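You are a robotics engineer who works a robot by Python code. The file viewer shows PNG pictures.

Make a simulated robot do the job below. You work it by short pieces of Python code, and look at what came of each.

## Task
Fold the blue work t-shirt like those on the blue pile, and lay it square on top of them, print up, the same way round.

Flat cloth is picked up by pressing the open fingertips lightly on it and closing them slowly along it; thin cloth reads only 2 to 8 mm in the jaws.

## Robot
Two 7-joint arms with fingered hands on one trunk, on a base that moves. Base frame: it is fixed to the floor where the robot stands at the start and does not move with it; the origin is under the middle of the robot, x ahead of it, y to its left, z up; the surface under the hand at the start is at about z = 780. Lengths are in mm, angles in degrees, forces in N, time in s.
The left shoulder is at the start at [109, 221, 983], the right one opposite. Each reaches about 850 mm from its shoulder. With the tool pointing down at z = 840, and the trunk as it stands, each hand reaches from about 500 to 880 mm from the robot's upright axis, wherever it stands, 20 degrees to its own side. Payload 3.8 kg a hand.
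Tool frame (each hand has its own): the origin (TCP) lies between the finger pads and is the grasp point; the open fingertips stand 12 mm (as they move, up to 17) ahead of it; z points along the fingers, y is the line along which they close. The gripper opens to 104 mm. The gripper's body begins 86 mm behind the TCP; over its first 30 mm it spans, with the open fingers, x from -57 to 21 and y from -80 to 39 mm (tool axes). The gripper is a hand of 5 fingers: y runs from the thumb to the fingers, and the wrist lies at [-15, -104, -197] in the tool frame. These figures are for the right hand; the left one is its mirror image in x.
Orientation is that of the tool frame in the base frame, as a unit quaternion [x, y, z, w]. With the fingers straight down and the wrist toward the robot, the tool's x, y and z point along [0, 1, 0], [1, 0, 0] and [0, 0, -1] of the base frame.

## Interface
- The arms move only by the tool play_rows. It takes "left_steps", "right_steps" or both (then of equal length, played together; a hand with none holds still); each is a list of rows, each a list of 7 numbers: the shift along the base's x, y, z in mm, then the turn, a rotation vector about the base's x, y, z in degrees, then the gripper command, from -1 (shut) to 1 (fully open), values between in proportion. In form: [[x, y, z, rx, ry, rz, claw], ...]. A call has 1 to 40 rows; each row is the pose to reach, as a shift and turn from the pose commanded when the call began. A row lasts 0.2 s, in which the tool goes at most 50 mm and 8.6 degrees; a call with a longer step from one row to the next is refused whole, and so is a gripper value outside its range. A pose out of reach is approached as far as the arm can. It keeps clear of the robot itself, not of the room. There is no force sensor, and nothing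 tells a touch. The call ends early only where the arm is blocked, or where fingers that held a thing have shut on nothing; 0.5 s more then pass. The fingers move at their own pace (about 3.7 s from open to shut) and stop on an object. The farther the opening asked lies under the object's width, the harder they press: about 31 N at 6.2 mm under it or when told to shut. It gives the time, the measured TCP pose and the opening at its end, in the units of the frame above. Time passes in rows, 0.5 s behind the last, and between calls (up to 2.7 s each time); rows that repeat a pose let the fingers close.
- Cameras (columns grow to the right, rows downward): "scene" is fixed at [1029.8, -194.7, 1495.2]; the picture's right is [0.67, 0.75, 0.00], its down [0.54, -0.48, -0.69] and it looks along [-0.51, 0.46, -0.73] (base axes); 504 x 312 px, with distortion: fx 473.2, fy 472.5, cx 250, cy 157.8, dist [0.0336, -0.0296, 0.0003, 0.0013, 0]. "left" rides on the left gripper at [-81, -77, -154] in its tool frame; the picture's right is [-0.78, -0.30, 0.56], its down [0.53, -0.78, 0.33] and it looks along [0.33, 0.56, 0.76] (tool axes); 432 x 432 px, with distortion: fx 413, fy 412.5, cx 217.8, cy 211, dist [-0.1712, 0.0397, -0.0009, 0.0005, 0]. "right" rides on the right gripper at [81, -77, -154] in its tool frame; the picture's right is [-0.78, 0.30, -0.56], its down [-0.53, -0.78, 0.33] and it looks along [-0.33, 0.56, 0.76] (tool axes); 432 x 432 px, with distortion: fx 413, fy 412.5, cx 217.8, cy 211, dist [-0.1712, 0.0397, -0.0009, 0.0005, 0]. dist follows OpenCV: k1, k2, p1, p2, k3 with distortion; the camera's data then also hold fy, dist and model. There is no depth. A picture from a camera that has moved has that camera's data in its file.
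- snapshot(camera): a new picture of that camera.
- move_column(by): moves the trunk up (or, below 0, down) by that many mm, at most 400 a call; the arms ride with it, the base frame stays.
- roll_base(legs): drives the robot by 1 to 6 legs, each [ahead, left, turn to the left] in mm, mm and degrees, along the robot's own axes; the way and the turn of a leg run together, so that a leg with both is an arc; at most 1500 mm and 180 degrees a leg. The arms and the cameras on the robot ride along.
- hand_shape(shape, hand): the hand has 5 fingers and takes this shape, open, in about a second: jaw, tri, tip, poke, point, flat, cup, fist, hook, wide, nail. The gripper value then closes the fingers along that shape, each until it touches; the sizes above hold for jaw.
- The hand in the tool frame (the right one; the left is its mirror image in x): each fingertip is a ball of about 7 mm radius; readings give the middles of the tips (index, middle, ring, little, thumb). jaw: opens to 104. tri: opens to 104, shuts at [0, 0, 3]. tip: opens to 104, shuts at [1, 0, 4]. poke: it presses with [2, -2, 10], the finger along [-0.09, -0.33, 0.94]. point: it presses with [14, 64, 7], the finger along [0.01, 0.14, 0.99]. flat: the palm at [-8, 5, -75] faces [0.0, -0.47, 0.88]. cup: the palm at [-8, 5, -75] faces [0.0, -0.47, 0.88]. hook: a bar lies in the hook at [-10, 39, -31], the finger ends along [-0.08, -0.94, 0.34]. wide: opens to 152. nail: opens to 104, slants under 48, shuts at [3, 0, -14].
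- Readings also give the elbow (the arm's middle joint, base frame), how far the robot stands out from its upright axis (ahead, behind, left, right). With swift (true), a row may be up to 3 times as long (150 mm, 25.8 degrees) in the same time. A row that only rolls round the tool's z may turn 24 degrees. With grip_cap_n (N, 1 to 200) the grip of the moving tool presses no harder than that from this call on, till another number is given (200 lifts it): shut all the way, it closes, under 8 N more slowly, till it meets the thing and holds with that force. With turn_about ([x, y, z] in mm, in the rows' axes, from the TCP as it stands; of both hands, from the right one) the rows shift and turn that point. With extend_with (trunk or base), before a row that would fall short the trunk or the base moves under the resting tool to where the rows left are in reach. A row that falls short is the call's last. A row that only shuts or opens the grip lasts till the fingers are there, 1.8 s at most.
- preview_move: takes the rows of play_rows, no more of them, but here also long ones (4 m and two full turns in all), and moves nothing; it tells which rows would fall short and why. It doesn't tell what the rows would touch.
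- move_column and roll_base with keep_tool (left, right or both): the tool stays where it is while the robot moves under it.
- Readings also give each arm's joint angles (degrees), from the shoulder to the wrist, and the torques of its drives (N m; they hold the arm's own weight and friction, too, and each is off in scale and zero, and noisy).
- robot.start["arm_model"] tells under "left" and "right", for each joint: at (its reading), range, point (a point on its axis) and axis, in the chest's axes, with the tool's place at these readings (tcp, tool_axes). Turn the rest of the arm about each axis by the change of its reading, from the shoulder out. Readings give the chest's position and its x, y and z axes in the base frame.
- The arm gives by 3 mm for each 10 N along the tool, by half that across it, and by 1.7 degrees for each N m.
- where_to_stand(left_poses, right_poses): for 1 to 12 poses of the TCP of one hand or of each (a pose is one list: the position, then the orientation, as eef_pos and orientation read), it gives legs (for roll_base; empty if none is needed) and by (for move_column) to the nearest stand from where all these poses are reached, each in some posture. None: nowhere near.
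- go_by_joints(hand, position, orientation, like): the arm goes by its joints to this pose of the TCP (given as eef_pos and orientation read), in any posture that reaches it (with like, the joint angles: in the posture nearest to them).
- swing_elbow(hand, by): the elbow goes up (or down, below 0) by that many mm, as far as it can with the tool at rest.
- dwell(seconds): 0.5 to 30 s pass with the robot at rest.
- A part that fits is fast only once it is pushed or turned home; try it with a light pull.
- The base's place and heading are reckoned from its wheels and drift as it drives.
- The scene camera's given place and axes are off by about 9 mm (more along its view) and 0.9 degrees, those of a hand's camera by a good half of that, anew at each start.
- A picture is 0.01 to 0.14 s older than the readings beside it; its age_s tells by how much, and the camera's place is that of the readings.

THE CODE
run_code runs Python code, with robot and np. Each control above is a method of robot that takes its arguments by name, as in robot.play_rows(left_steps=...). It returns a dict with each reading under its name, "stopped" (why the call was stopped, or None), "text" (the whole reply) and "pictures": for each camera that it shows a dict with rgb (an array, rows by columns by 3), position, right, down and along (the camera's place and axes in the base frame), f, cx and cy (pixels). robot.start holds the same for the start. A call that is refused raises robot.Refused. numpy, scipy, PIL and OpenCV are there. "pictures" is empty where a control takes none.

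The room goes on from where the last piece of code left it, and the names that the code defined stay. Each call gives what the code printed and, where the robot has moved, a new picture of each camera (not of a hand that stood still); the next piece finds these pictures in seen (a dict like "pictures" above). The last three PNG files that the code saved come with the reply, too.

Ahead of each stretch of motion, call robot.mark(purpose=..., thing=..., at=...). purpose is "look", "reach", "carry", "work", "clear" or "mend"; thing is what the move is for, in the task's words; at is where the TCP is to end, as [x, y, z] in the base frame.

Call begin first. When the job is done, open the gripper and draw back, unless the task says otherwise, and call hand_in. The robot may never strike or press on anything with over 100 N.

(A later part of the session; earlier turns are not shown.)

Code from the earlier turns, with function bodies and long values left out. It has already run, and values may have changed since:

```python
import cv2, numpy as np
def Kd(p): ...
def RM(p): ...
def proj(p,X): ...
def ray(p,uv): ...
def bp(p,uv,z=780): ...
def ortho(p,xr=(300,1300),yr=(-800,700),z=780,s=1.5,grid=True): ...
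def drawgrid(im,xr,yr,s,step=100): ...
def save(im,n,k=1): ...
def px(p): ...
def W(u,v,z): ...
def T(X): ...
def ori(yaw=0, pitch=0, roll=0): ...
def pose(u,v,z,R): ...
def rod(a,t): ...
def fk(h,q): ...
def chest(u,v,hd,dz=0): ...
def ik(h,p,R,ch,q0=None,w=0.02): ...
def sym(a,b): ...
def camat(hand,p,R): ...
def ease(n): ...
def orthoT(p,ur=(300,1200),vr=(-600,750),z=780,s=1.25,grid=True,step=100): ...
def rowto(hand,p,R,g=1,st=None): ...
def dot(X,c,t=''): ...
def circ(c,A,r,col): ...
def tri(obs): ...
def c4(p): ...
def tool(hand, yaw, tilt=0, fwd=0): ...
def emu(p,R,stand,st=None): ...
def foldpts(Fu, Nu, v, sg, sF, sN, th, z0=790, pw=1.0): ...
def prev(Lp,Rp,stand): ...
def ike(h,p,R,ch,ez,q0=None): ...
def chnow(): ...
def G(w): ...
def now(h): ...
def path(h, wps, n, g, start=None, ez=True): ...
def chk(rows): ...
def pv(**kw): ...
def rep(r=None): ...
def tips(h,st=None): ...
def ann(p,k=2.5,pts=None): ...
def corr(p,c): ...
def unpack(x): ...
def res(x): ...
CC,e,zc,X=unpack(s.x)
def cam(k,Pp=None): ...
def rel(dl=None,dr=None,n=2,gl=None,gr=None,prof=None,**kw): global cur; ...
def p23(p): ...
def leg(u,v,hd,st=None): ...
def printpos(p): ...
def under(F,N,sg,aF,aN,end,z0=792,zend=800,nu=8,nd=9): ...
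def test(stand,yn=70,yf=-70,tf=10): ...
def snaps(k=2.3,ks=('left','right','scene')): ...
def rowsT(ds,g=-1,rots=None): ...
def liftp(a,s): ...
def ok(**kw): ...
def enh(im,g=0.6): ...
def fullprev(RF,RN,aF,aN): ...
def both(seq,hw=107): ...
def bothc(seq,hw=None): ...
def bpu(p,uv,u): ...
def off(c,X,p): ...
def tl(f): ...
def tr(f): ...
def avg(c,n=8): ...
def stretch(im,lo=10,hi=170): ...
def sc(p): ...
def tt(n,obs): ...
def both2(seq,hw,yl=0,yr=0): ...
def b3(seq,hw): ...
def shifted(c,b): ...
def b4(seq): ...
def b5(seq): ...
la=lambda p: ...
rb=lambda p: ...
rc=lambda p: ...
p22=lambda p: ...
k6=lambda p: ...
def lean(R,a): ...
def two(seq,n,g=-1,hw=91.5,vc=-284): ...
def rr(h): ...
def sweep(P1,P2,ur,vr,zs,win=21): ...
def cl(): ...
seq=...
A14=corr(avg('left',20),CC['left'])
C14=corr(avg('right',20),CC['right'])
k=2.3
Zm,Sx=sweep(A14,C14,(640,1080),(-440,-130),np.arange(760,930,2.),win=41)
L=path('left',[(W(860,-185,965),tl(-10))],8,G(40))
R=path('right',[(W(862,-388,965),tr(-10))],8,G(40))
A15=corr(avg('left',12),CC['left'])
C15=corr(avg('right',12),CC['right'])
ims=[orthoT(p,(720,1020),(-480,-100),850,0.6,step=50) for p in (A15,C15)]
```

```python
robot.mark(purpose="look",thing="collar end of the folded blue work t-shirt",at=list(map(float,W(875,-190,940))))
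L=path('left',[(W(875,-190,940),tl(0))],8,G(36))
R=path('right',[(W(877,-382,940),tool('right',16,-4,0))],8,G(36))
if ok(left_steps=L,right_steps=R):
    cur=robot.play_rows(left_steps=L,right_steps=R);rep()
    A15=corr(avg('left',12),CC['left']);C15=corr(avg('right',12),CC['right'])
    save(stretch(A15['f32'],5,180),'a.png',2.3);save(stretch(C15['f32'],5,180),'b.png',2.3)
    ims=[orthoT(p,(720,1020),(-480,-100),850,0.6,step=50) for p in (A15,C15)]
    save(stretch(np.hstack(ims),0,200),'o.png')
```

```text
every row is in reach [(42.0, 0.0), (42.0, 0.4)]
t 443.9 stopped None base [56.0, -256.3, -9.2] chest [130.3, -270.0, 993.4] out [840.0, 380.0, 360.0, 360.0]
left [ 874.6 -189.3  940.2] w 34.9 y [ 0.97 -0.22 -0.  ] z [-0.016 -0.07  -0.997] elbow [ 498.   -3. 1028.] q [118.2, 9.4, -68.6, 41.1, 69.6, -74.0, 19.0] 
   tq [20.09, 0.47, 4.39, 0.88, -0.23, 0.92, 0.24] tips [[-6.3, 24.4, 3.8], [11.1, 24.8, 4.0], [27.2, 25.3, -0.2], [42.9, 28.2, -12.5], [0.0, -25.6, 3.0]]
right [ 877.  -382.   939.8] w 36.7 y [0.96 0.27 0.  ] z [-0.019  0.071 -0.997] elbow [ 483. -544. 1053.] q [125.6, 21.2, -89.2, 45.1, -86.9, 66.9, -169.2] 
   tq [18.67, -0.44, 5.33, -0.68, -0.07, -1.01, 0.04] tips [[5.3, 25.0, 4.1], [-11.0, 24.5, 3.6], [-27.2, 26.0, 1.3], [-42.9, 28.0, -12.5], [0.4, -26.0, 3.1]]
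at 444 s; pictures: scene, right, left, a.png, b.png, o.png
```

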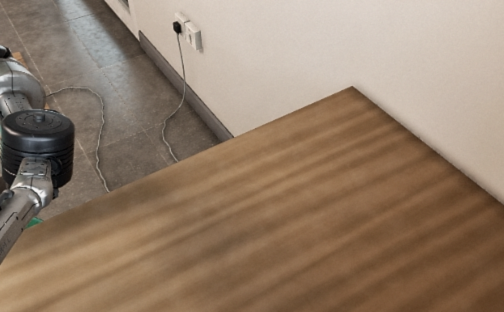

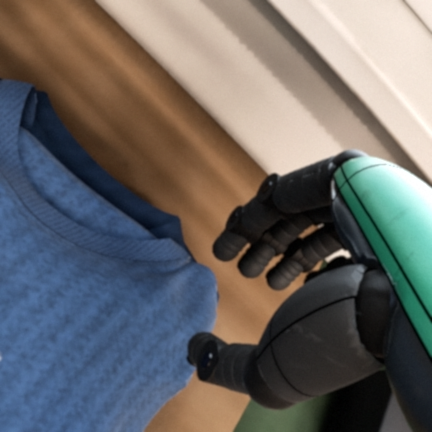

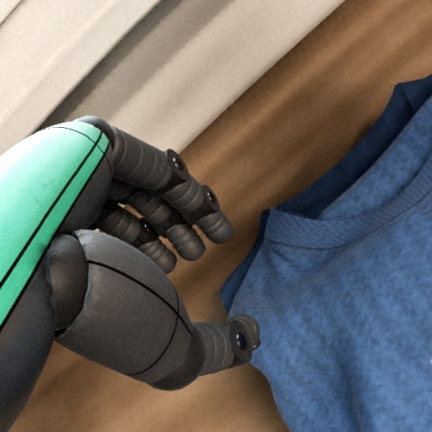

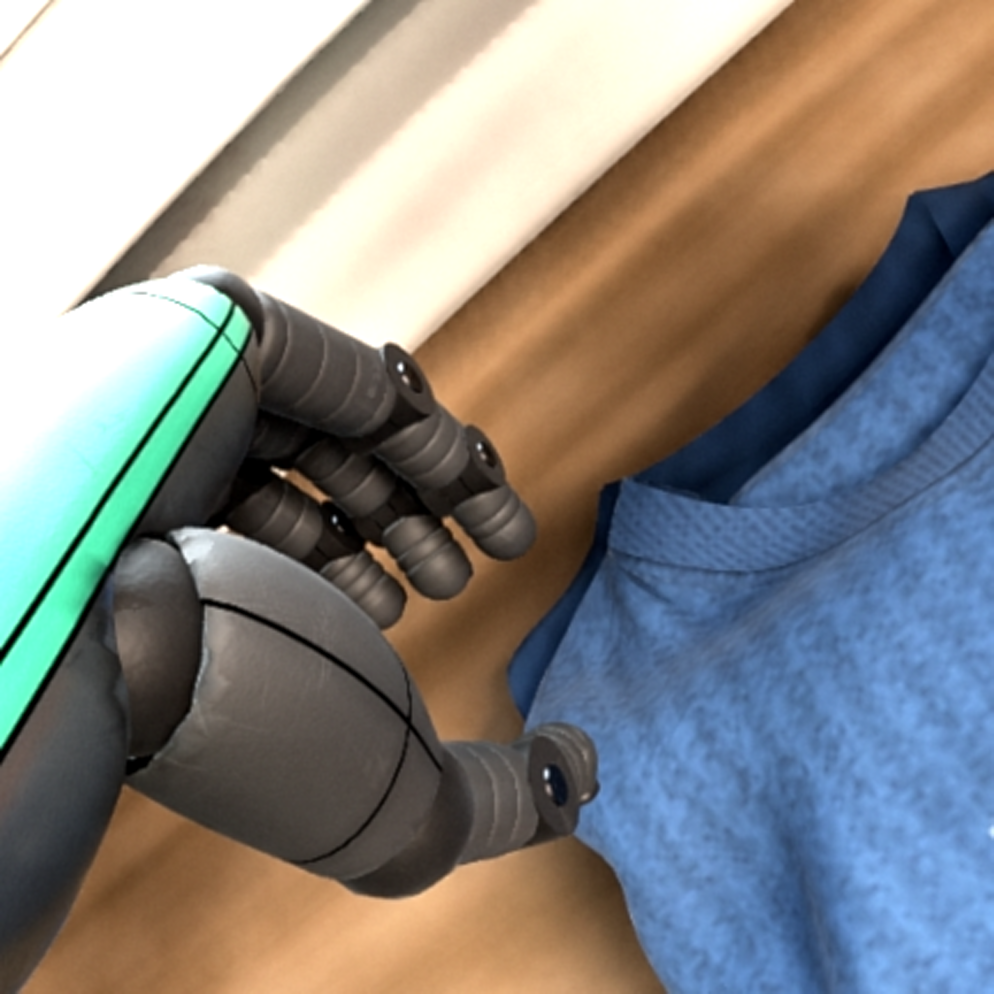

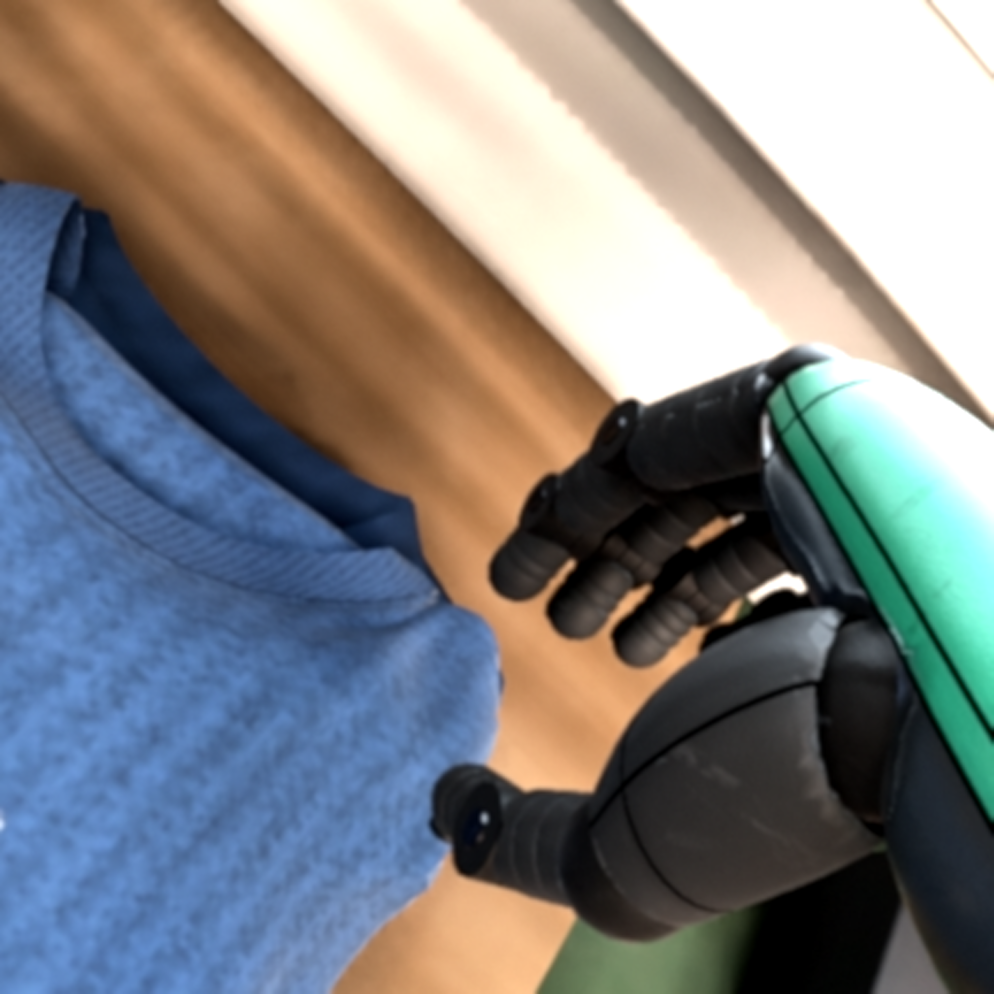

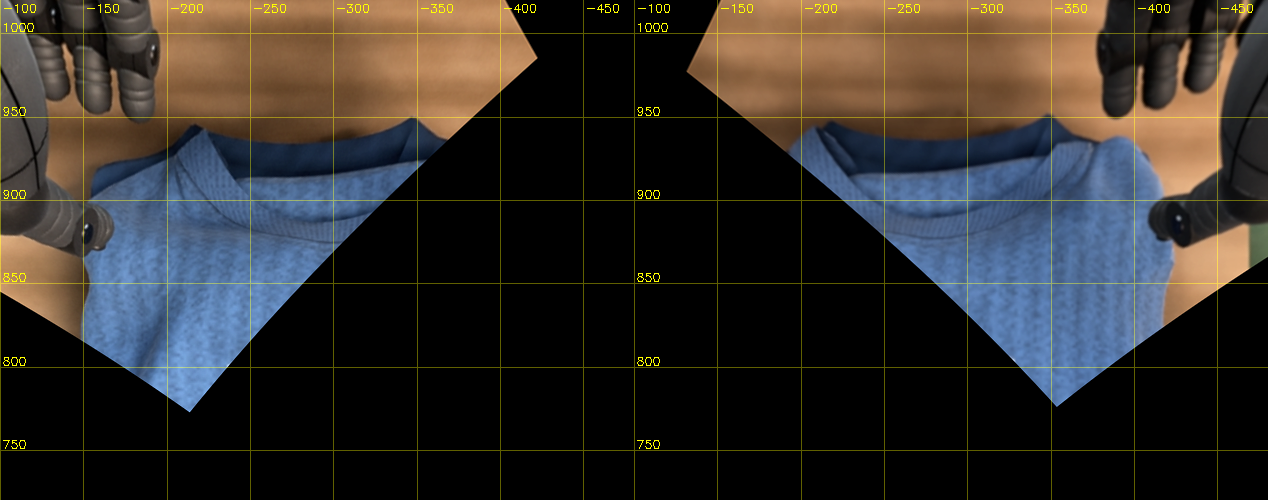

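```python
robot.mark(purpose="mend",thing="collar end of the folded blue work t-shirt",at=list(map(float,W(910,-193,860))))
print(prev(*b5([(910,-193,-382,860,-6,18,16),(945,-193,-382,875,-10,18,16)]),(160,-246,0)))
lg=leg(158,-246,0);print(lg)
cur=robot.roll_base(legs=[lg]);rep()
A16=corr(avg('left',8),CC['left']);C16=corr(avg('right',8),CC['right'])
save(stretch(A16['f32'],5,180),'a.png',2.3);save(stretch(C16['f32'],5,180),'b.png',2.3)
ims=[orthoT(p,(800,1020),(-480,-100),860,0.5,step=25) for p in (A16,C16)]
save(stretch(np.hstack(ims),0,200),'o.png')
```

```text
left hand would fall short: row 2 (row 2: the arm is stretched; short by 9.0 mm and 1.0 degrees; the last pose is in reach with the trunk moved by -50.0 mm; with extend_with the robot looks for a place from which the rows are in r | right hand would fall short: row 2 (row 2: joint 7 at its end (1 is at the shoulder); short by 12.0 mm and 1.0 degrees; another posture of the arm reaches the last pose; with extend_with the robot looks for a place from which the 
[61.313229324783855, -2.225708975016616, -0.10000000000000142]
t 445.4 stopped None base [117.1, -271.9, -9.4] chest [189.8, -282.3, 993.7] out [840.0, 360.0, 360.0, 360.0]
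left [ 935.1 -192.8  941.6] w 34.9 y [ 0.97 -0.22  0.  ] z [-0.014 -0.07  -0.997] elbow [ 561.   -6. 1028.] q [118.2, 9.4, -68.5, 41.1, 69.6, -73.9, 19.1] 
   tq [19.24, 1.09, 3.84, 0.81, -0.35, 0.93, 0.25] tips [[-6.3, 24.4, 3.8], [11.1, 24.8, 4.0], [27.2, 25.3, -0.2], [42.9, 28.2, -12.5], [0.0, -25.6, 3.0]]
right [ 937.3 -384.8  941.6] w 36.7 y [0.96 0.27 0.01] z [-0.015  0.073 -0.997] elbow [ 545. -547. 1053.] q [125.7, 21.2, -89.2, 45.2, -86.9, 66.9, -169.1] 
   tq [17.17, 0.1, 5.36, -0.74, -0.15, -1.03, 0.07] tips [[5.3, 25.0, 4.1], [-11.0, 24.5, 3.6], [-27.2, 26.0, 1.3], [-42.9, 28.0, -12.5], [0.4, -26.0, 3.1]]
at 445 s; pictures: scene, right, left, a.png, b.png, o.png
```

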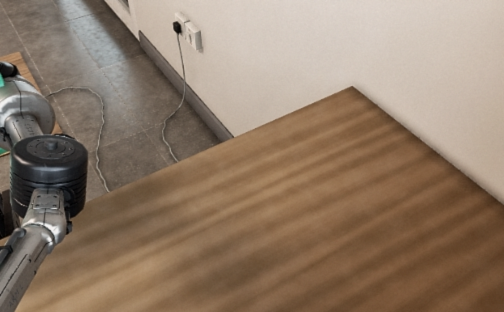

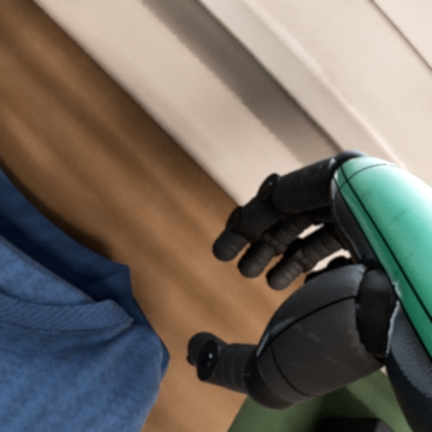

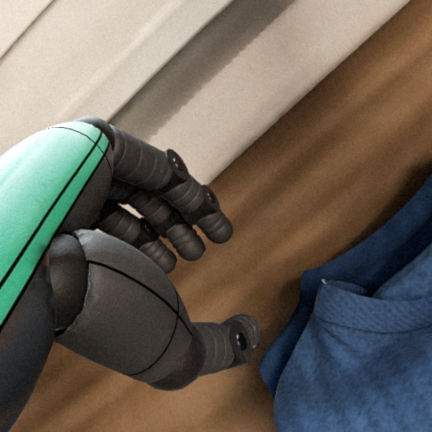

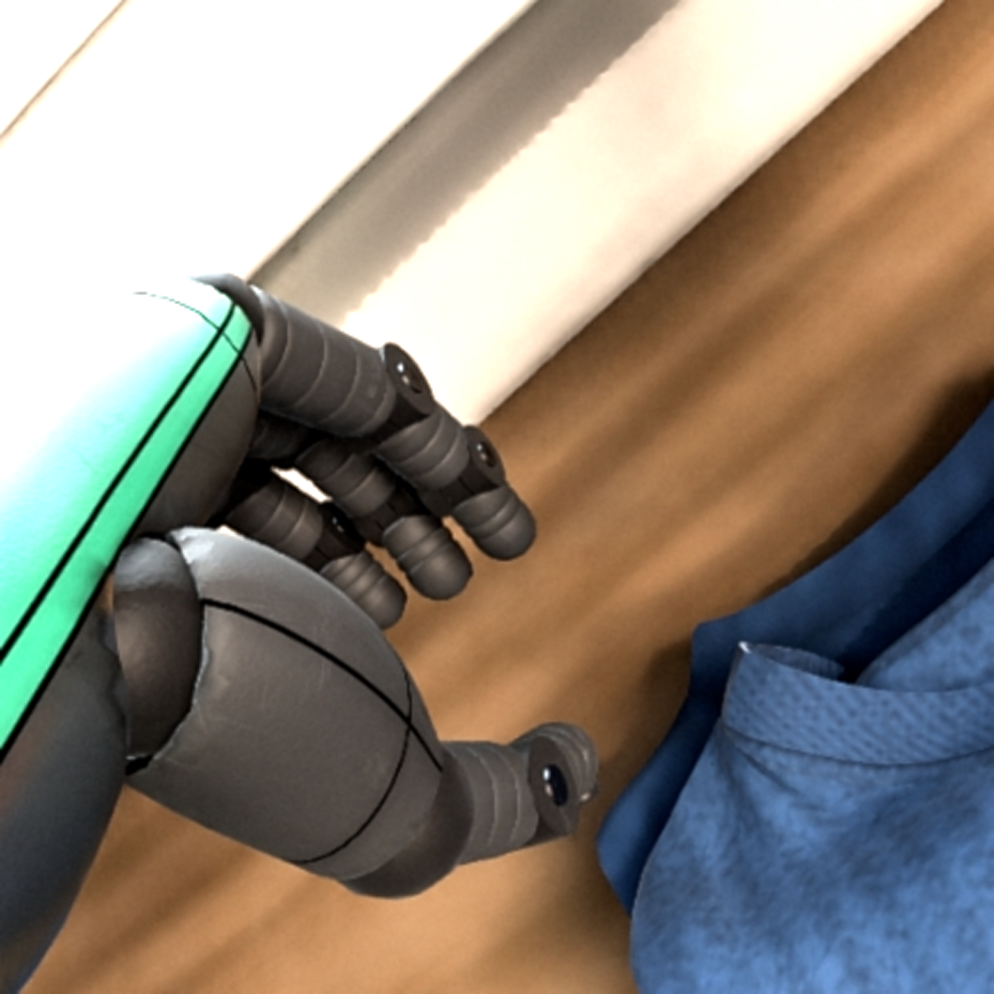

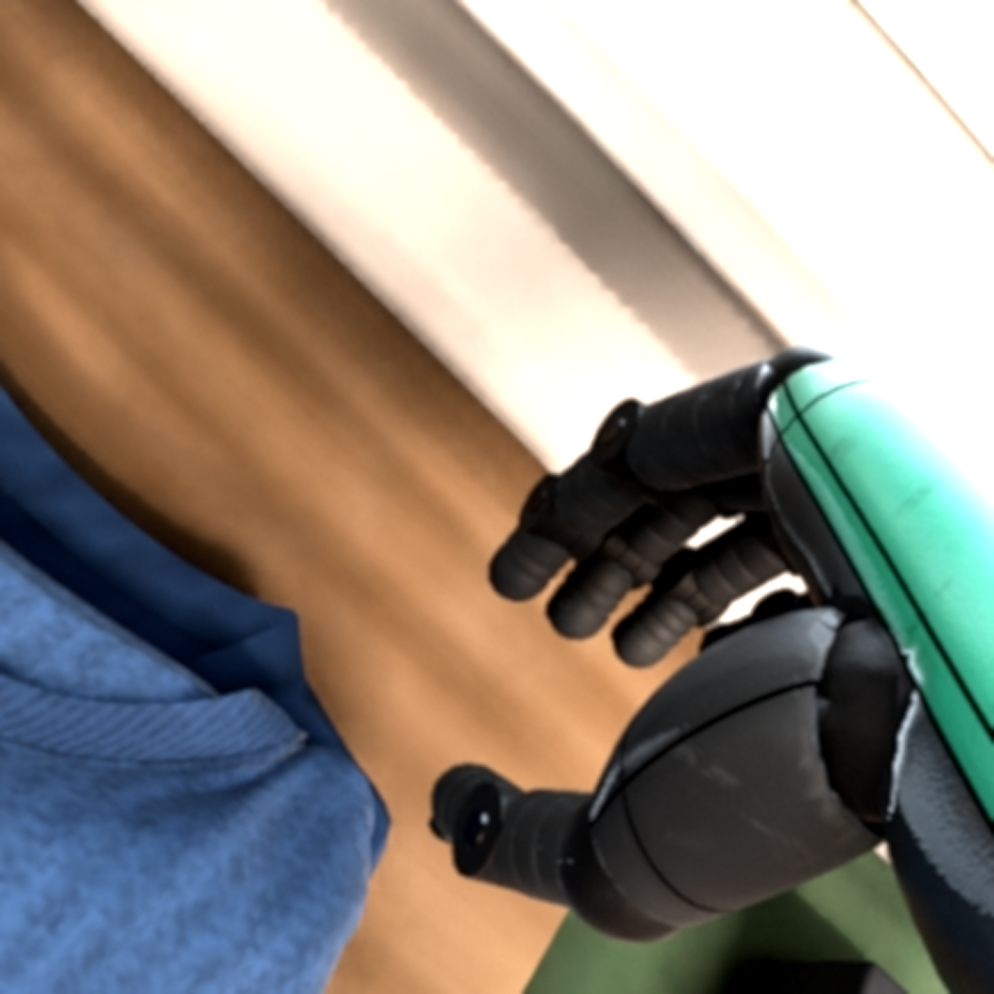

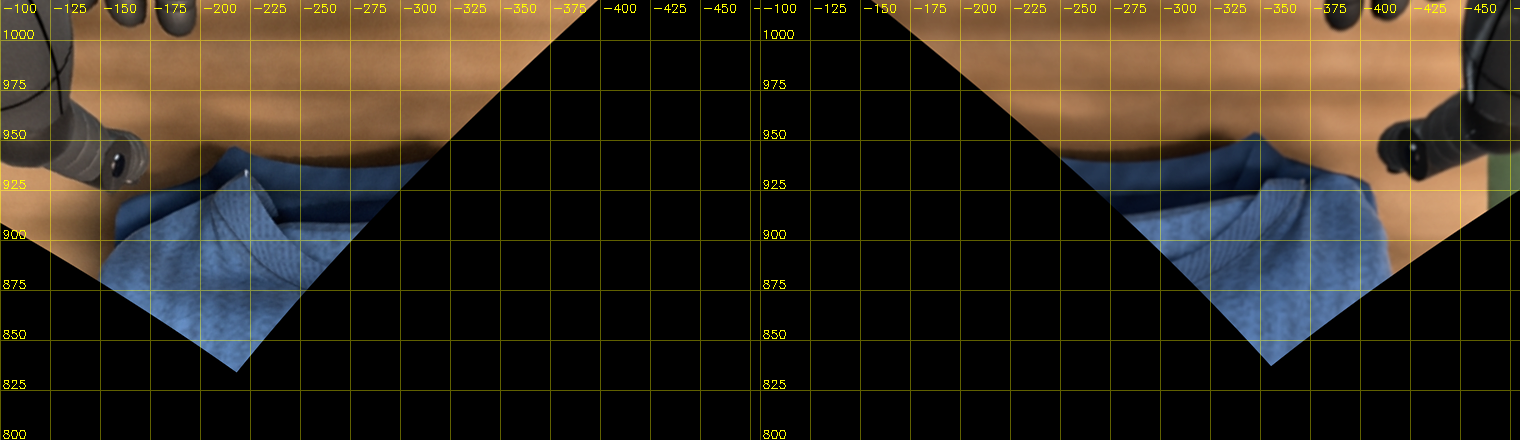

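```python
RL2=tool('left',-16,-4,-4);RR2=tool('right',13,-4,-4)
L=path('left',[(W(916,-196,890),RL2),(W(913,-197,860),RL2)],5,G(38))
R=path('right',[(W(925,-376,890),RR2),(W(923,-374,860),RR2)],5,G(38))
if ok(left_steps=L,right_steps=R):
    cur=robot.play_rows(left_steps=L,right_steps=R);rep()
S=snaps(2.0,('left','right'))
print(T(tips('left')).round(1),T(tips('right')).round(1))
```

```text
every row is in reach [(21.0, 1.9), (21.0, 1.8)]
t 447.0 stopped None base [117.1, -271.9, -9.4] chest [191.1, -282.5, 993.6] out [830.0, 360.0, 360.0, 380.0]
left [ 914.1 -196.9  858.8] w 37.1 y [ 0.96 -0.28 -0.07] z [-0.088 -0.046 -0.995] elbow [561.  20. 982.] q [109.2, 14.6, -69.0, 52.8, 68.1, -73.1, 21.1] 
   tq [20.16, -0.09, 5.23, 0.57, -0.26, 0.73, 0.21] tips [[-6.4, 26.5, 3.8], [10.8, 25.4, 4.0], [26.8, 25.6, 0.4], [41.6, 28.1, -12.0], [-0.1, -26.8, 3.4]]
right [ 923.7 -373.8  858.5] w 38.9 y [ 0.97  0.23 -0.07] z [-0.086  0.048 -0.995] elbow [ 546. -561. 1024.] q [120.2, 24.0, -92.7, 54.2, -90.6, 63.7, -160.3] 
   tq [18.9, -0.01, 6.32, -0.85, -0.25, -0.9, 0.07] tips [[5.9, 26.1, 3.1], [-10.8, 25.9, 4.1], [-27.8, 26.8, 1.9], [-42.8, 29.0, -12.6], [-0.5, -27.3, 2.6]]
[[ 937.4 -210.6  853.6]
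 [ 941.1 -193.8  852.3]
 [ 946.  -178.4  854.7]
 [ 953.6 -164.3  865.9]
 [ 888.2 -189.6  857.3]] [[ 947.4 -362.   853.9]
 [ 950.9 -378.2  851.8]
 [ 955.8 -394.6  852.8]
 [ 962.5 -409.4  866.1]
 [ 897.1 -380.5  857.9]]
at 447 s; pictures: scene, right, left, left.png, right.png
```

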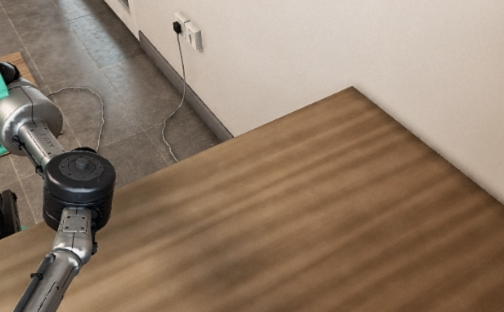

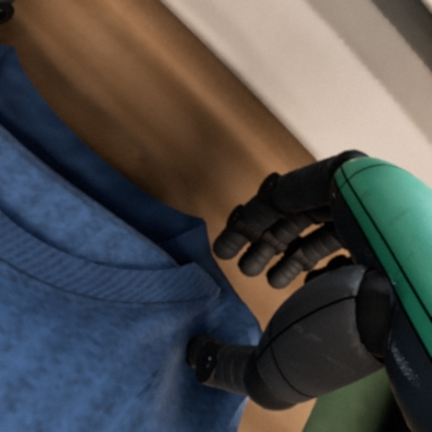

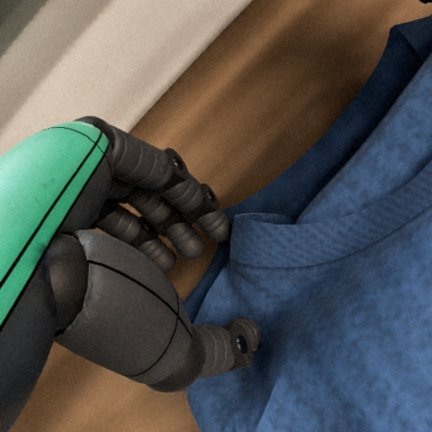

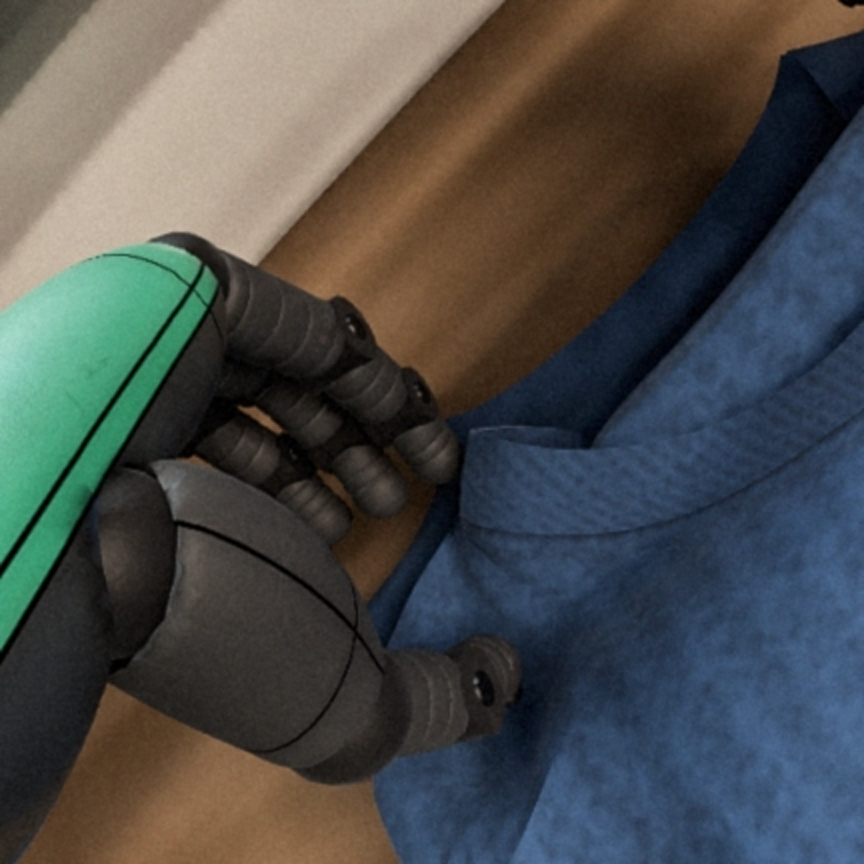

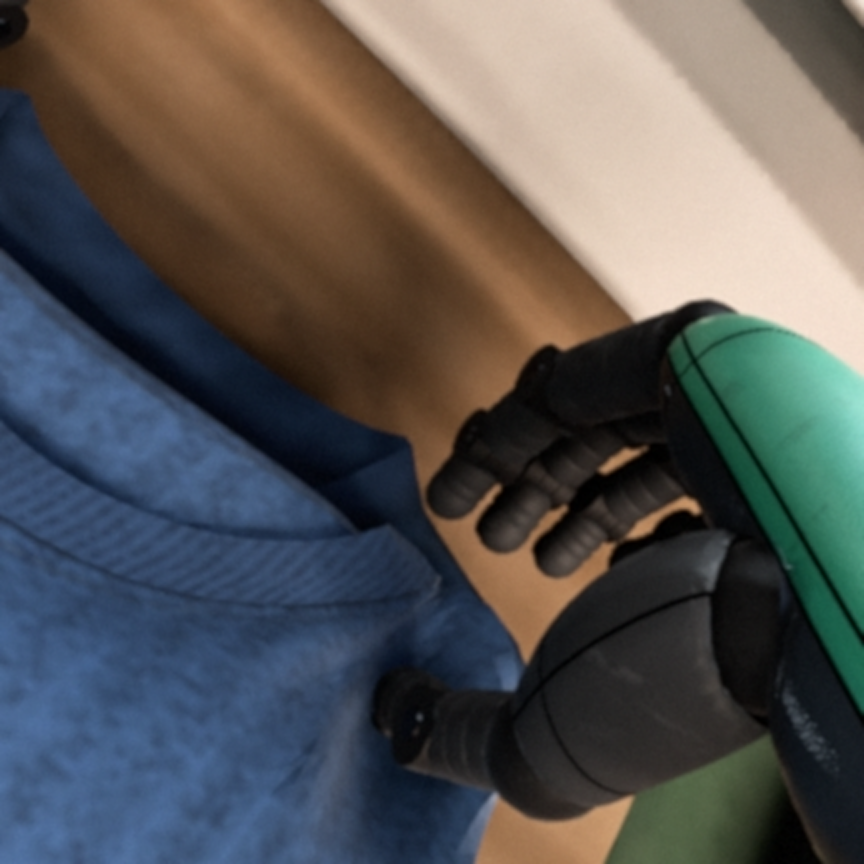

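```python
ws=[38,32,26,20,14,8,2,0,0]
gg=[G(w) for w in ws];pr=[.6,1,1,1,1,1,1,1,1]
rel((-2,0,-6),(-2,0,-6),gl=gg,gr=gg,prof=pr);rep()
S=snaps(2.0,('left','right'))
```

```text
t 450.3 stopped None base [117.1, -271.9, -9.4] chest [191.0, -282.5, 993.5] out [820.0, 360.0, 360.0, 380.0]
left [ 912.2 -196.9  853.4] w 2.2 y [ 0.96 -0.28 -0.07] z [-0.088 -0.046 -0.995] elbow [561.  23. 979.] q [108.5, 15.2, -69.1, 54.0, 67.8, -72.9, 21.7] 
   tq [19.99, 0.43, 5.43, 0.91, -0.3, 0.72, 0.21] tips [[-5.5, 11.7, 5.2], [11.1, 4.1, 2.1], [28.2, 4.9, -0.4], [42.3, 6.3, -11.4], [0.6, 3.1, -1.6]]
right [ 922.  -374.3  853.9] w 3.2 y [ 0.97  0.23 -0.07] z [-0.084  0.047 -0.995] elbow [ 545. -564. 1022.] q [119.9, 24.6, -92.9, 55.4, -91.0, 63.2, -159.7] 
   tq [16.58, 0.55, 5.97, -0.7, -0.19, -0.62, 0.04] tips [[6.6, 9.4, 3.4], [-10.7, 10.2, 3.6], [-28.7, 4.4, 1.5], [-42.7, 6.7, -11.7], [1.4, 3.7, -2.3]]
at 450 s; pictures: scene, right, left, left.png, right.png
```

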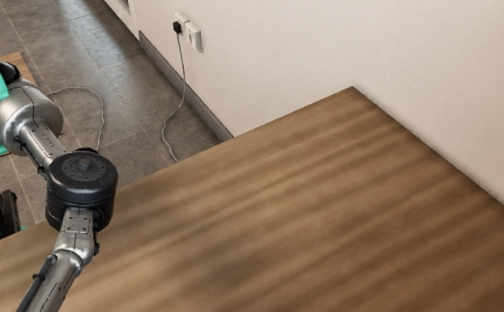

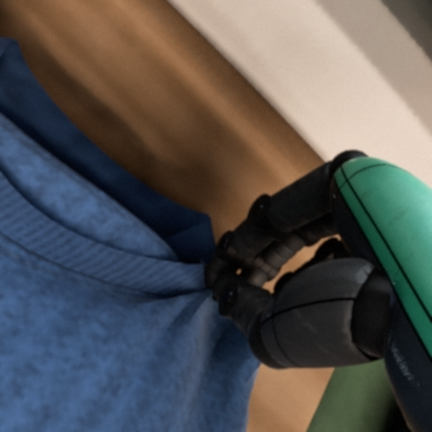

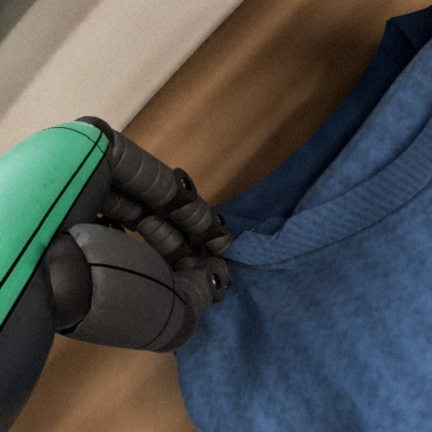

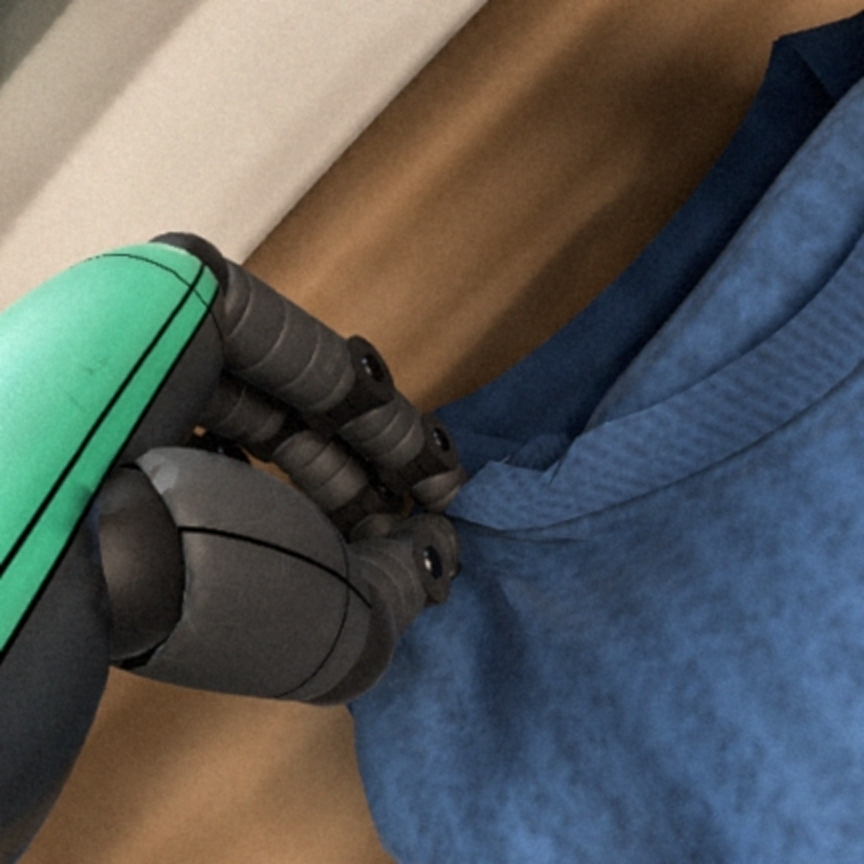

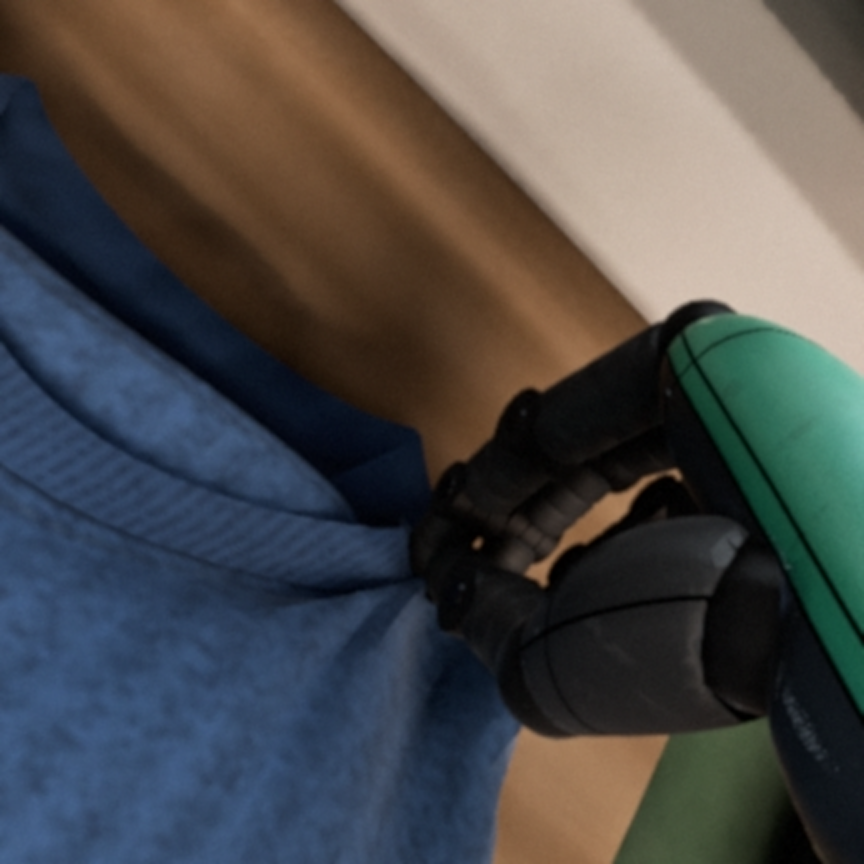

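```python
L=rowsT([(1,0,9),(6,0,18),(15,0,23),(25,0,23),(32,0,20)],g=-1)
R=rowsT([(1,0,9),(5,0,18),(12,0,23),(19,0,23),(24,0,20)],g=-1)
if ok(left_steps=L,right_steps=R):
    cur=robot.play_rows(left_steps=L,right_steps=R);rep()
S=snaps(2.0,('left','right'))
ims=[orthoT(cam(k,S),(800,1020),(-480,-100),865,0.5,step=25) for k in ('left','right')]
save(stretch(np.hstack(ims),0,180),'o.png')
```

```text
every row is in reach [(10.0, 0.0), (10.0, 0.0)]
t 451.8 stopped None base [117.1, -271.9, -9.4] chest [191.3, -282.7, 993.5] out [840.0, 360.0, 360.0, 350.0]
left [ 944.4 -197.   873.1] w 0.4 y [ 0.96 -0.28 -0.07] z [-0.089 -0.047 -0.995] elbow [ 564.  -34. 1005.] q [113.6, 4.0, -66.8, 30.7, 69.4, -71.1, 10.1] 
   tq [20.39, 1.09, 3.05, 1.58, -0.26, 0.9, 0.25] tips [[-6.6, 11.8, 4.8], [11.8, 2.9, 2.0], [27.7, 2.1, 0.4], [42.6, 4.5, -11.7], [0.7, 3.2, -1.0]]
right [ 946.  -374.2  872.4] w 3.2 y [ 0.97  0.23 -0.07] z [-0.086  0.048 -0.995] elbow [ 556. -524. 1027.] q [120.3, 16.5, -90.7, 39.7, -88.4, 65.4, -168.2] 
   tq [19.26, 0.25, 4.87, -0.8, -0.2, -0.98, 0.11] tips [[6.6, 9.4, 3.4], [-10.7, 9.3, 4.2], [-27.8, 4.4, 1.8], [-42.7, 6.7, -11.7], [1.0, 5.0, -1.4]]
at 452 s; pictures: scene, right, left, left.png, right.png, o.png
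```

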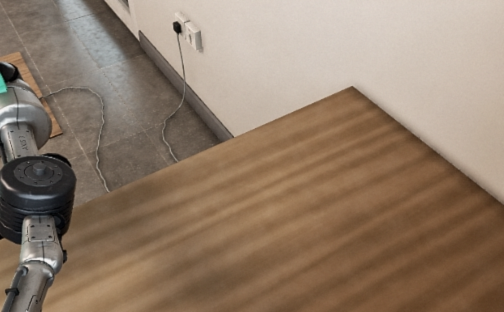

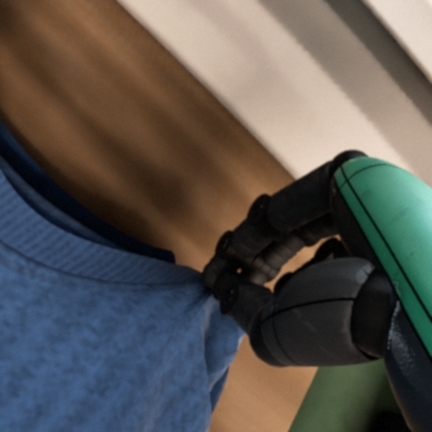

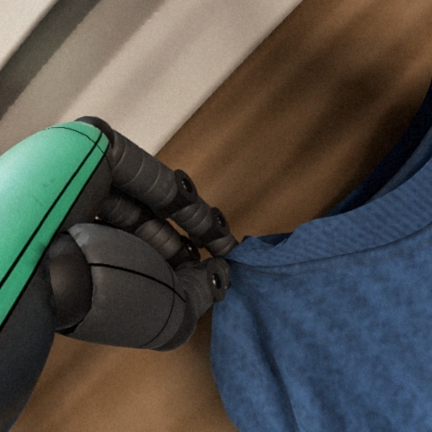

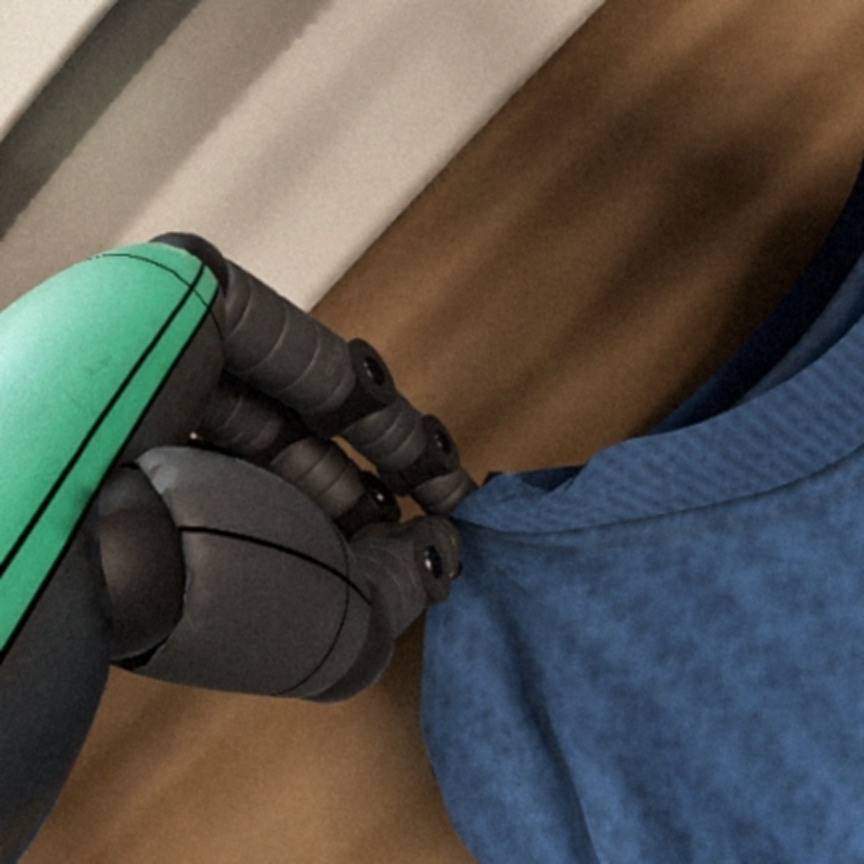

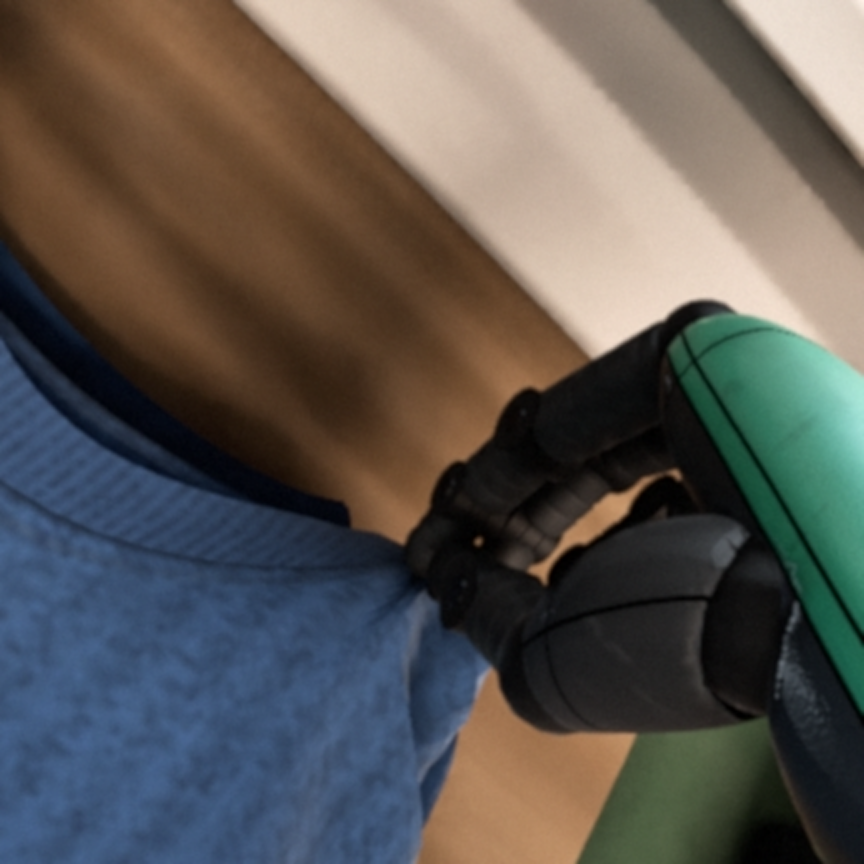

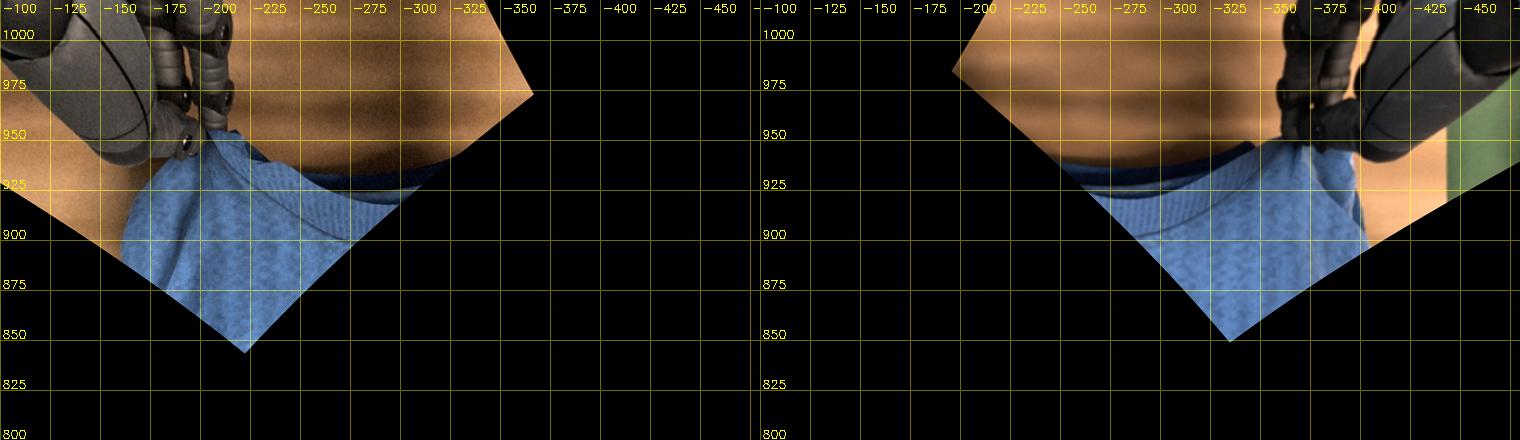

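```python
def tl2(f):return tool('left',-16,-4,f)
seq=[(947,868,-3,0),(949,863,-2,8),(952,862,0,15),(955,865,3,21),(956,878,7,27),(950,900,10,33),(930,925,9,40),(900,945,6,46),(865,960,3,52),(830,965,0,58)]
L=[rowto('left',W(u,-197,z),tl2(f),G(w)) for u,z,f,w in seq];R=[rowto('right',W(u+2,-374,z),tr(f),G(w)) for u,z,f,w in seq]
if ok(left_steps=L,right_steps=R):
    cur=robot.play_rows(left_steps=L,right_steps=R);rep()
    A17=corr(avg('left',10),CC['left']);C17=corr(avg('right',10),CC['right'])
    save(stretch(A17['f32'],5,180),'a.png',2.3);save(stretch(C17['f32'],5,180),'b.png',2.3)
    ims=[orthoT(p,(720,1020),(-480,-100),855,0.6,step=50) for p in (A17,C17)]
    save(stretch(np.hstack(ims),0,200),'o.png')
```

```text
every row is in reach [(38.0, 4.0), (38.0, 4.0)]
t 454.5 stopped None base [117.1, -271.8, -9.4] chest [190.1, -282.3, 994.5] out [740.0, 360.0, 410.0, 460.0]
left [ 829.6 -197.4  965.3] w 55.8 y [ 0.96 -0.27  0.01] z [-0.012 -0.067 -0.998] elbow [ 541.   82. 1017.] q [115.9, 27.2, -67.0, 80.8, 70.8, -83.6, 36.6] 
   tq [18.12, 0.09, 6.55, -0.85, -0.44, 0.69, 0.15] tips [[-5.4, 36.1, 4.3], [11.2, 35.8, 3.2], [28.0, 36.3, -0.1], [41.8, 38.4, -11.8], [0.7, -36.5, 3.4]]
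right [ 831.7 -373.9  965.2] w 55.8 y [0.97 0.22 0.01] z [-0.007  0.072 -0.997] elbow [ 495. -634. 1072.] q [133.0, 40.0, -91.7, 84.4, -91.5, 70.7, -144.6] 
   tq [15.11, -2.02, 8.45, -2.11, -0.29, -0.82, -0.01] tips [[6.5, 34.9, 3.9], [-11.7, 35.7, 4.1], [-27.7, 36.1, 0.1], [-43.1, 37.9, -12.3], [-0.9, -37.0, 3.0]]
at 454 s; pictures: scene, right, left, a.png, b.png, o.png
```

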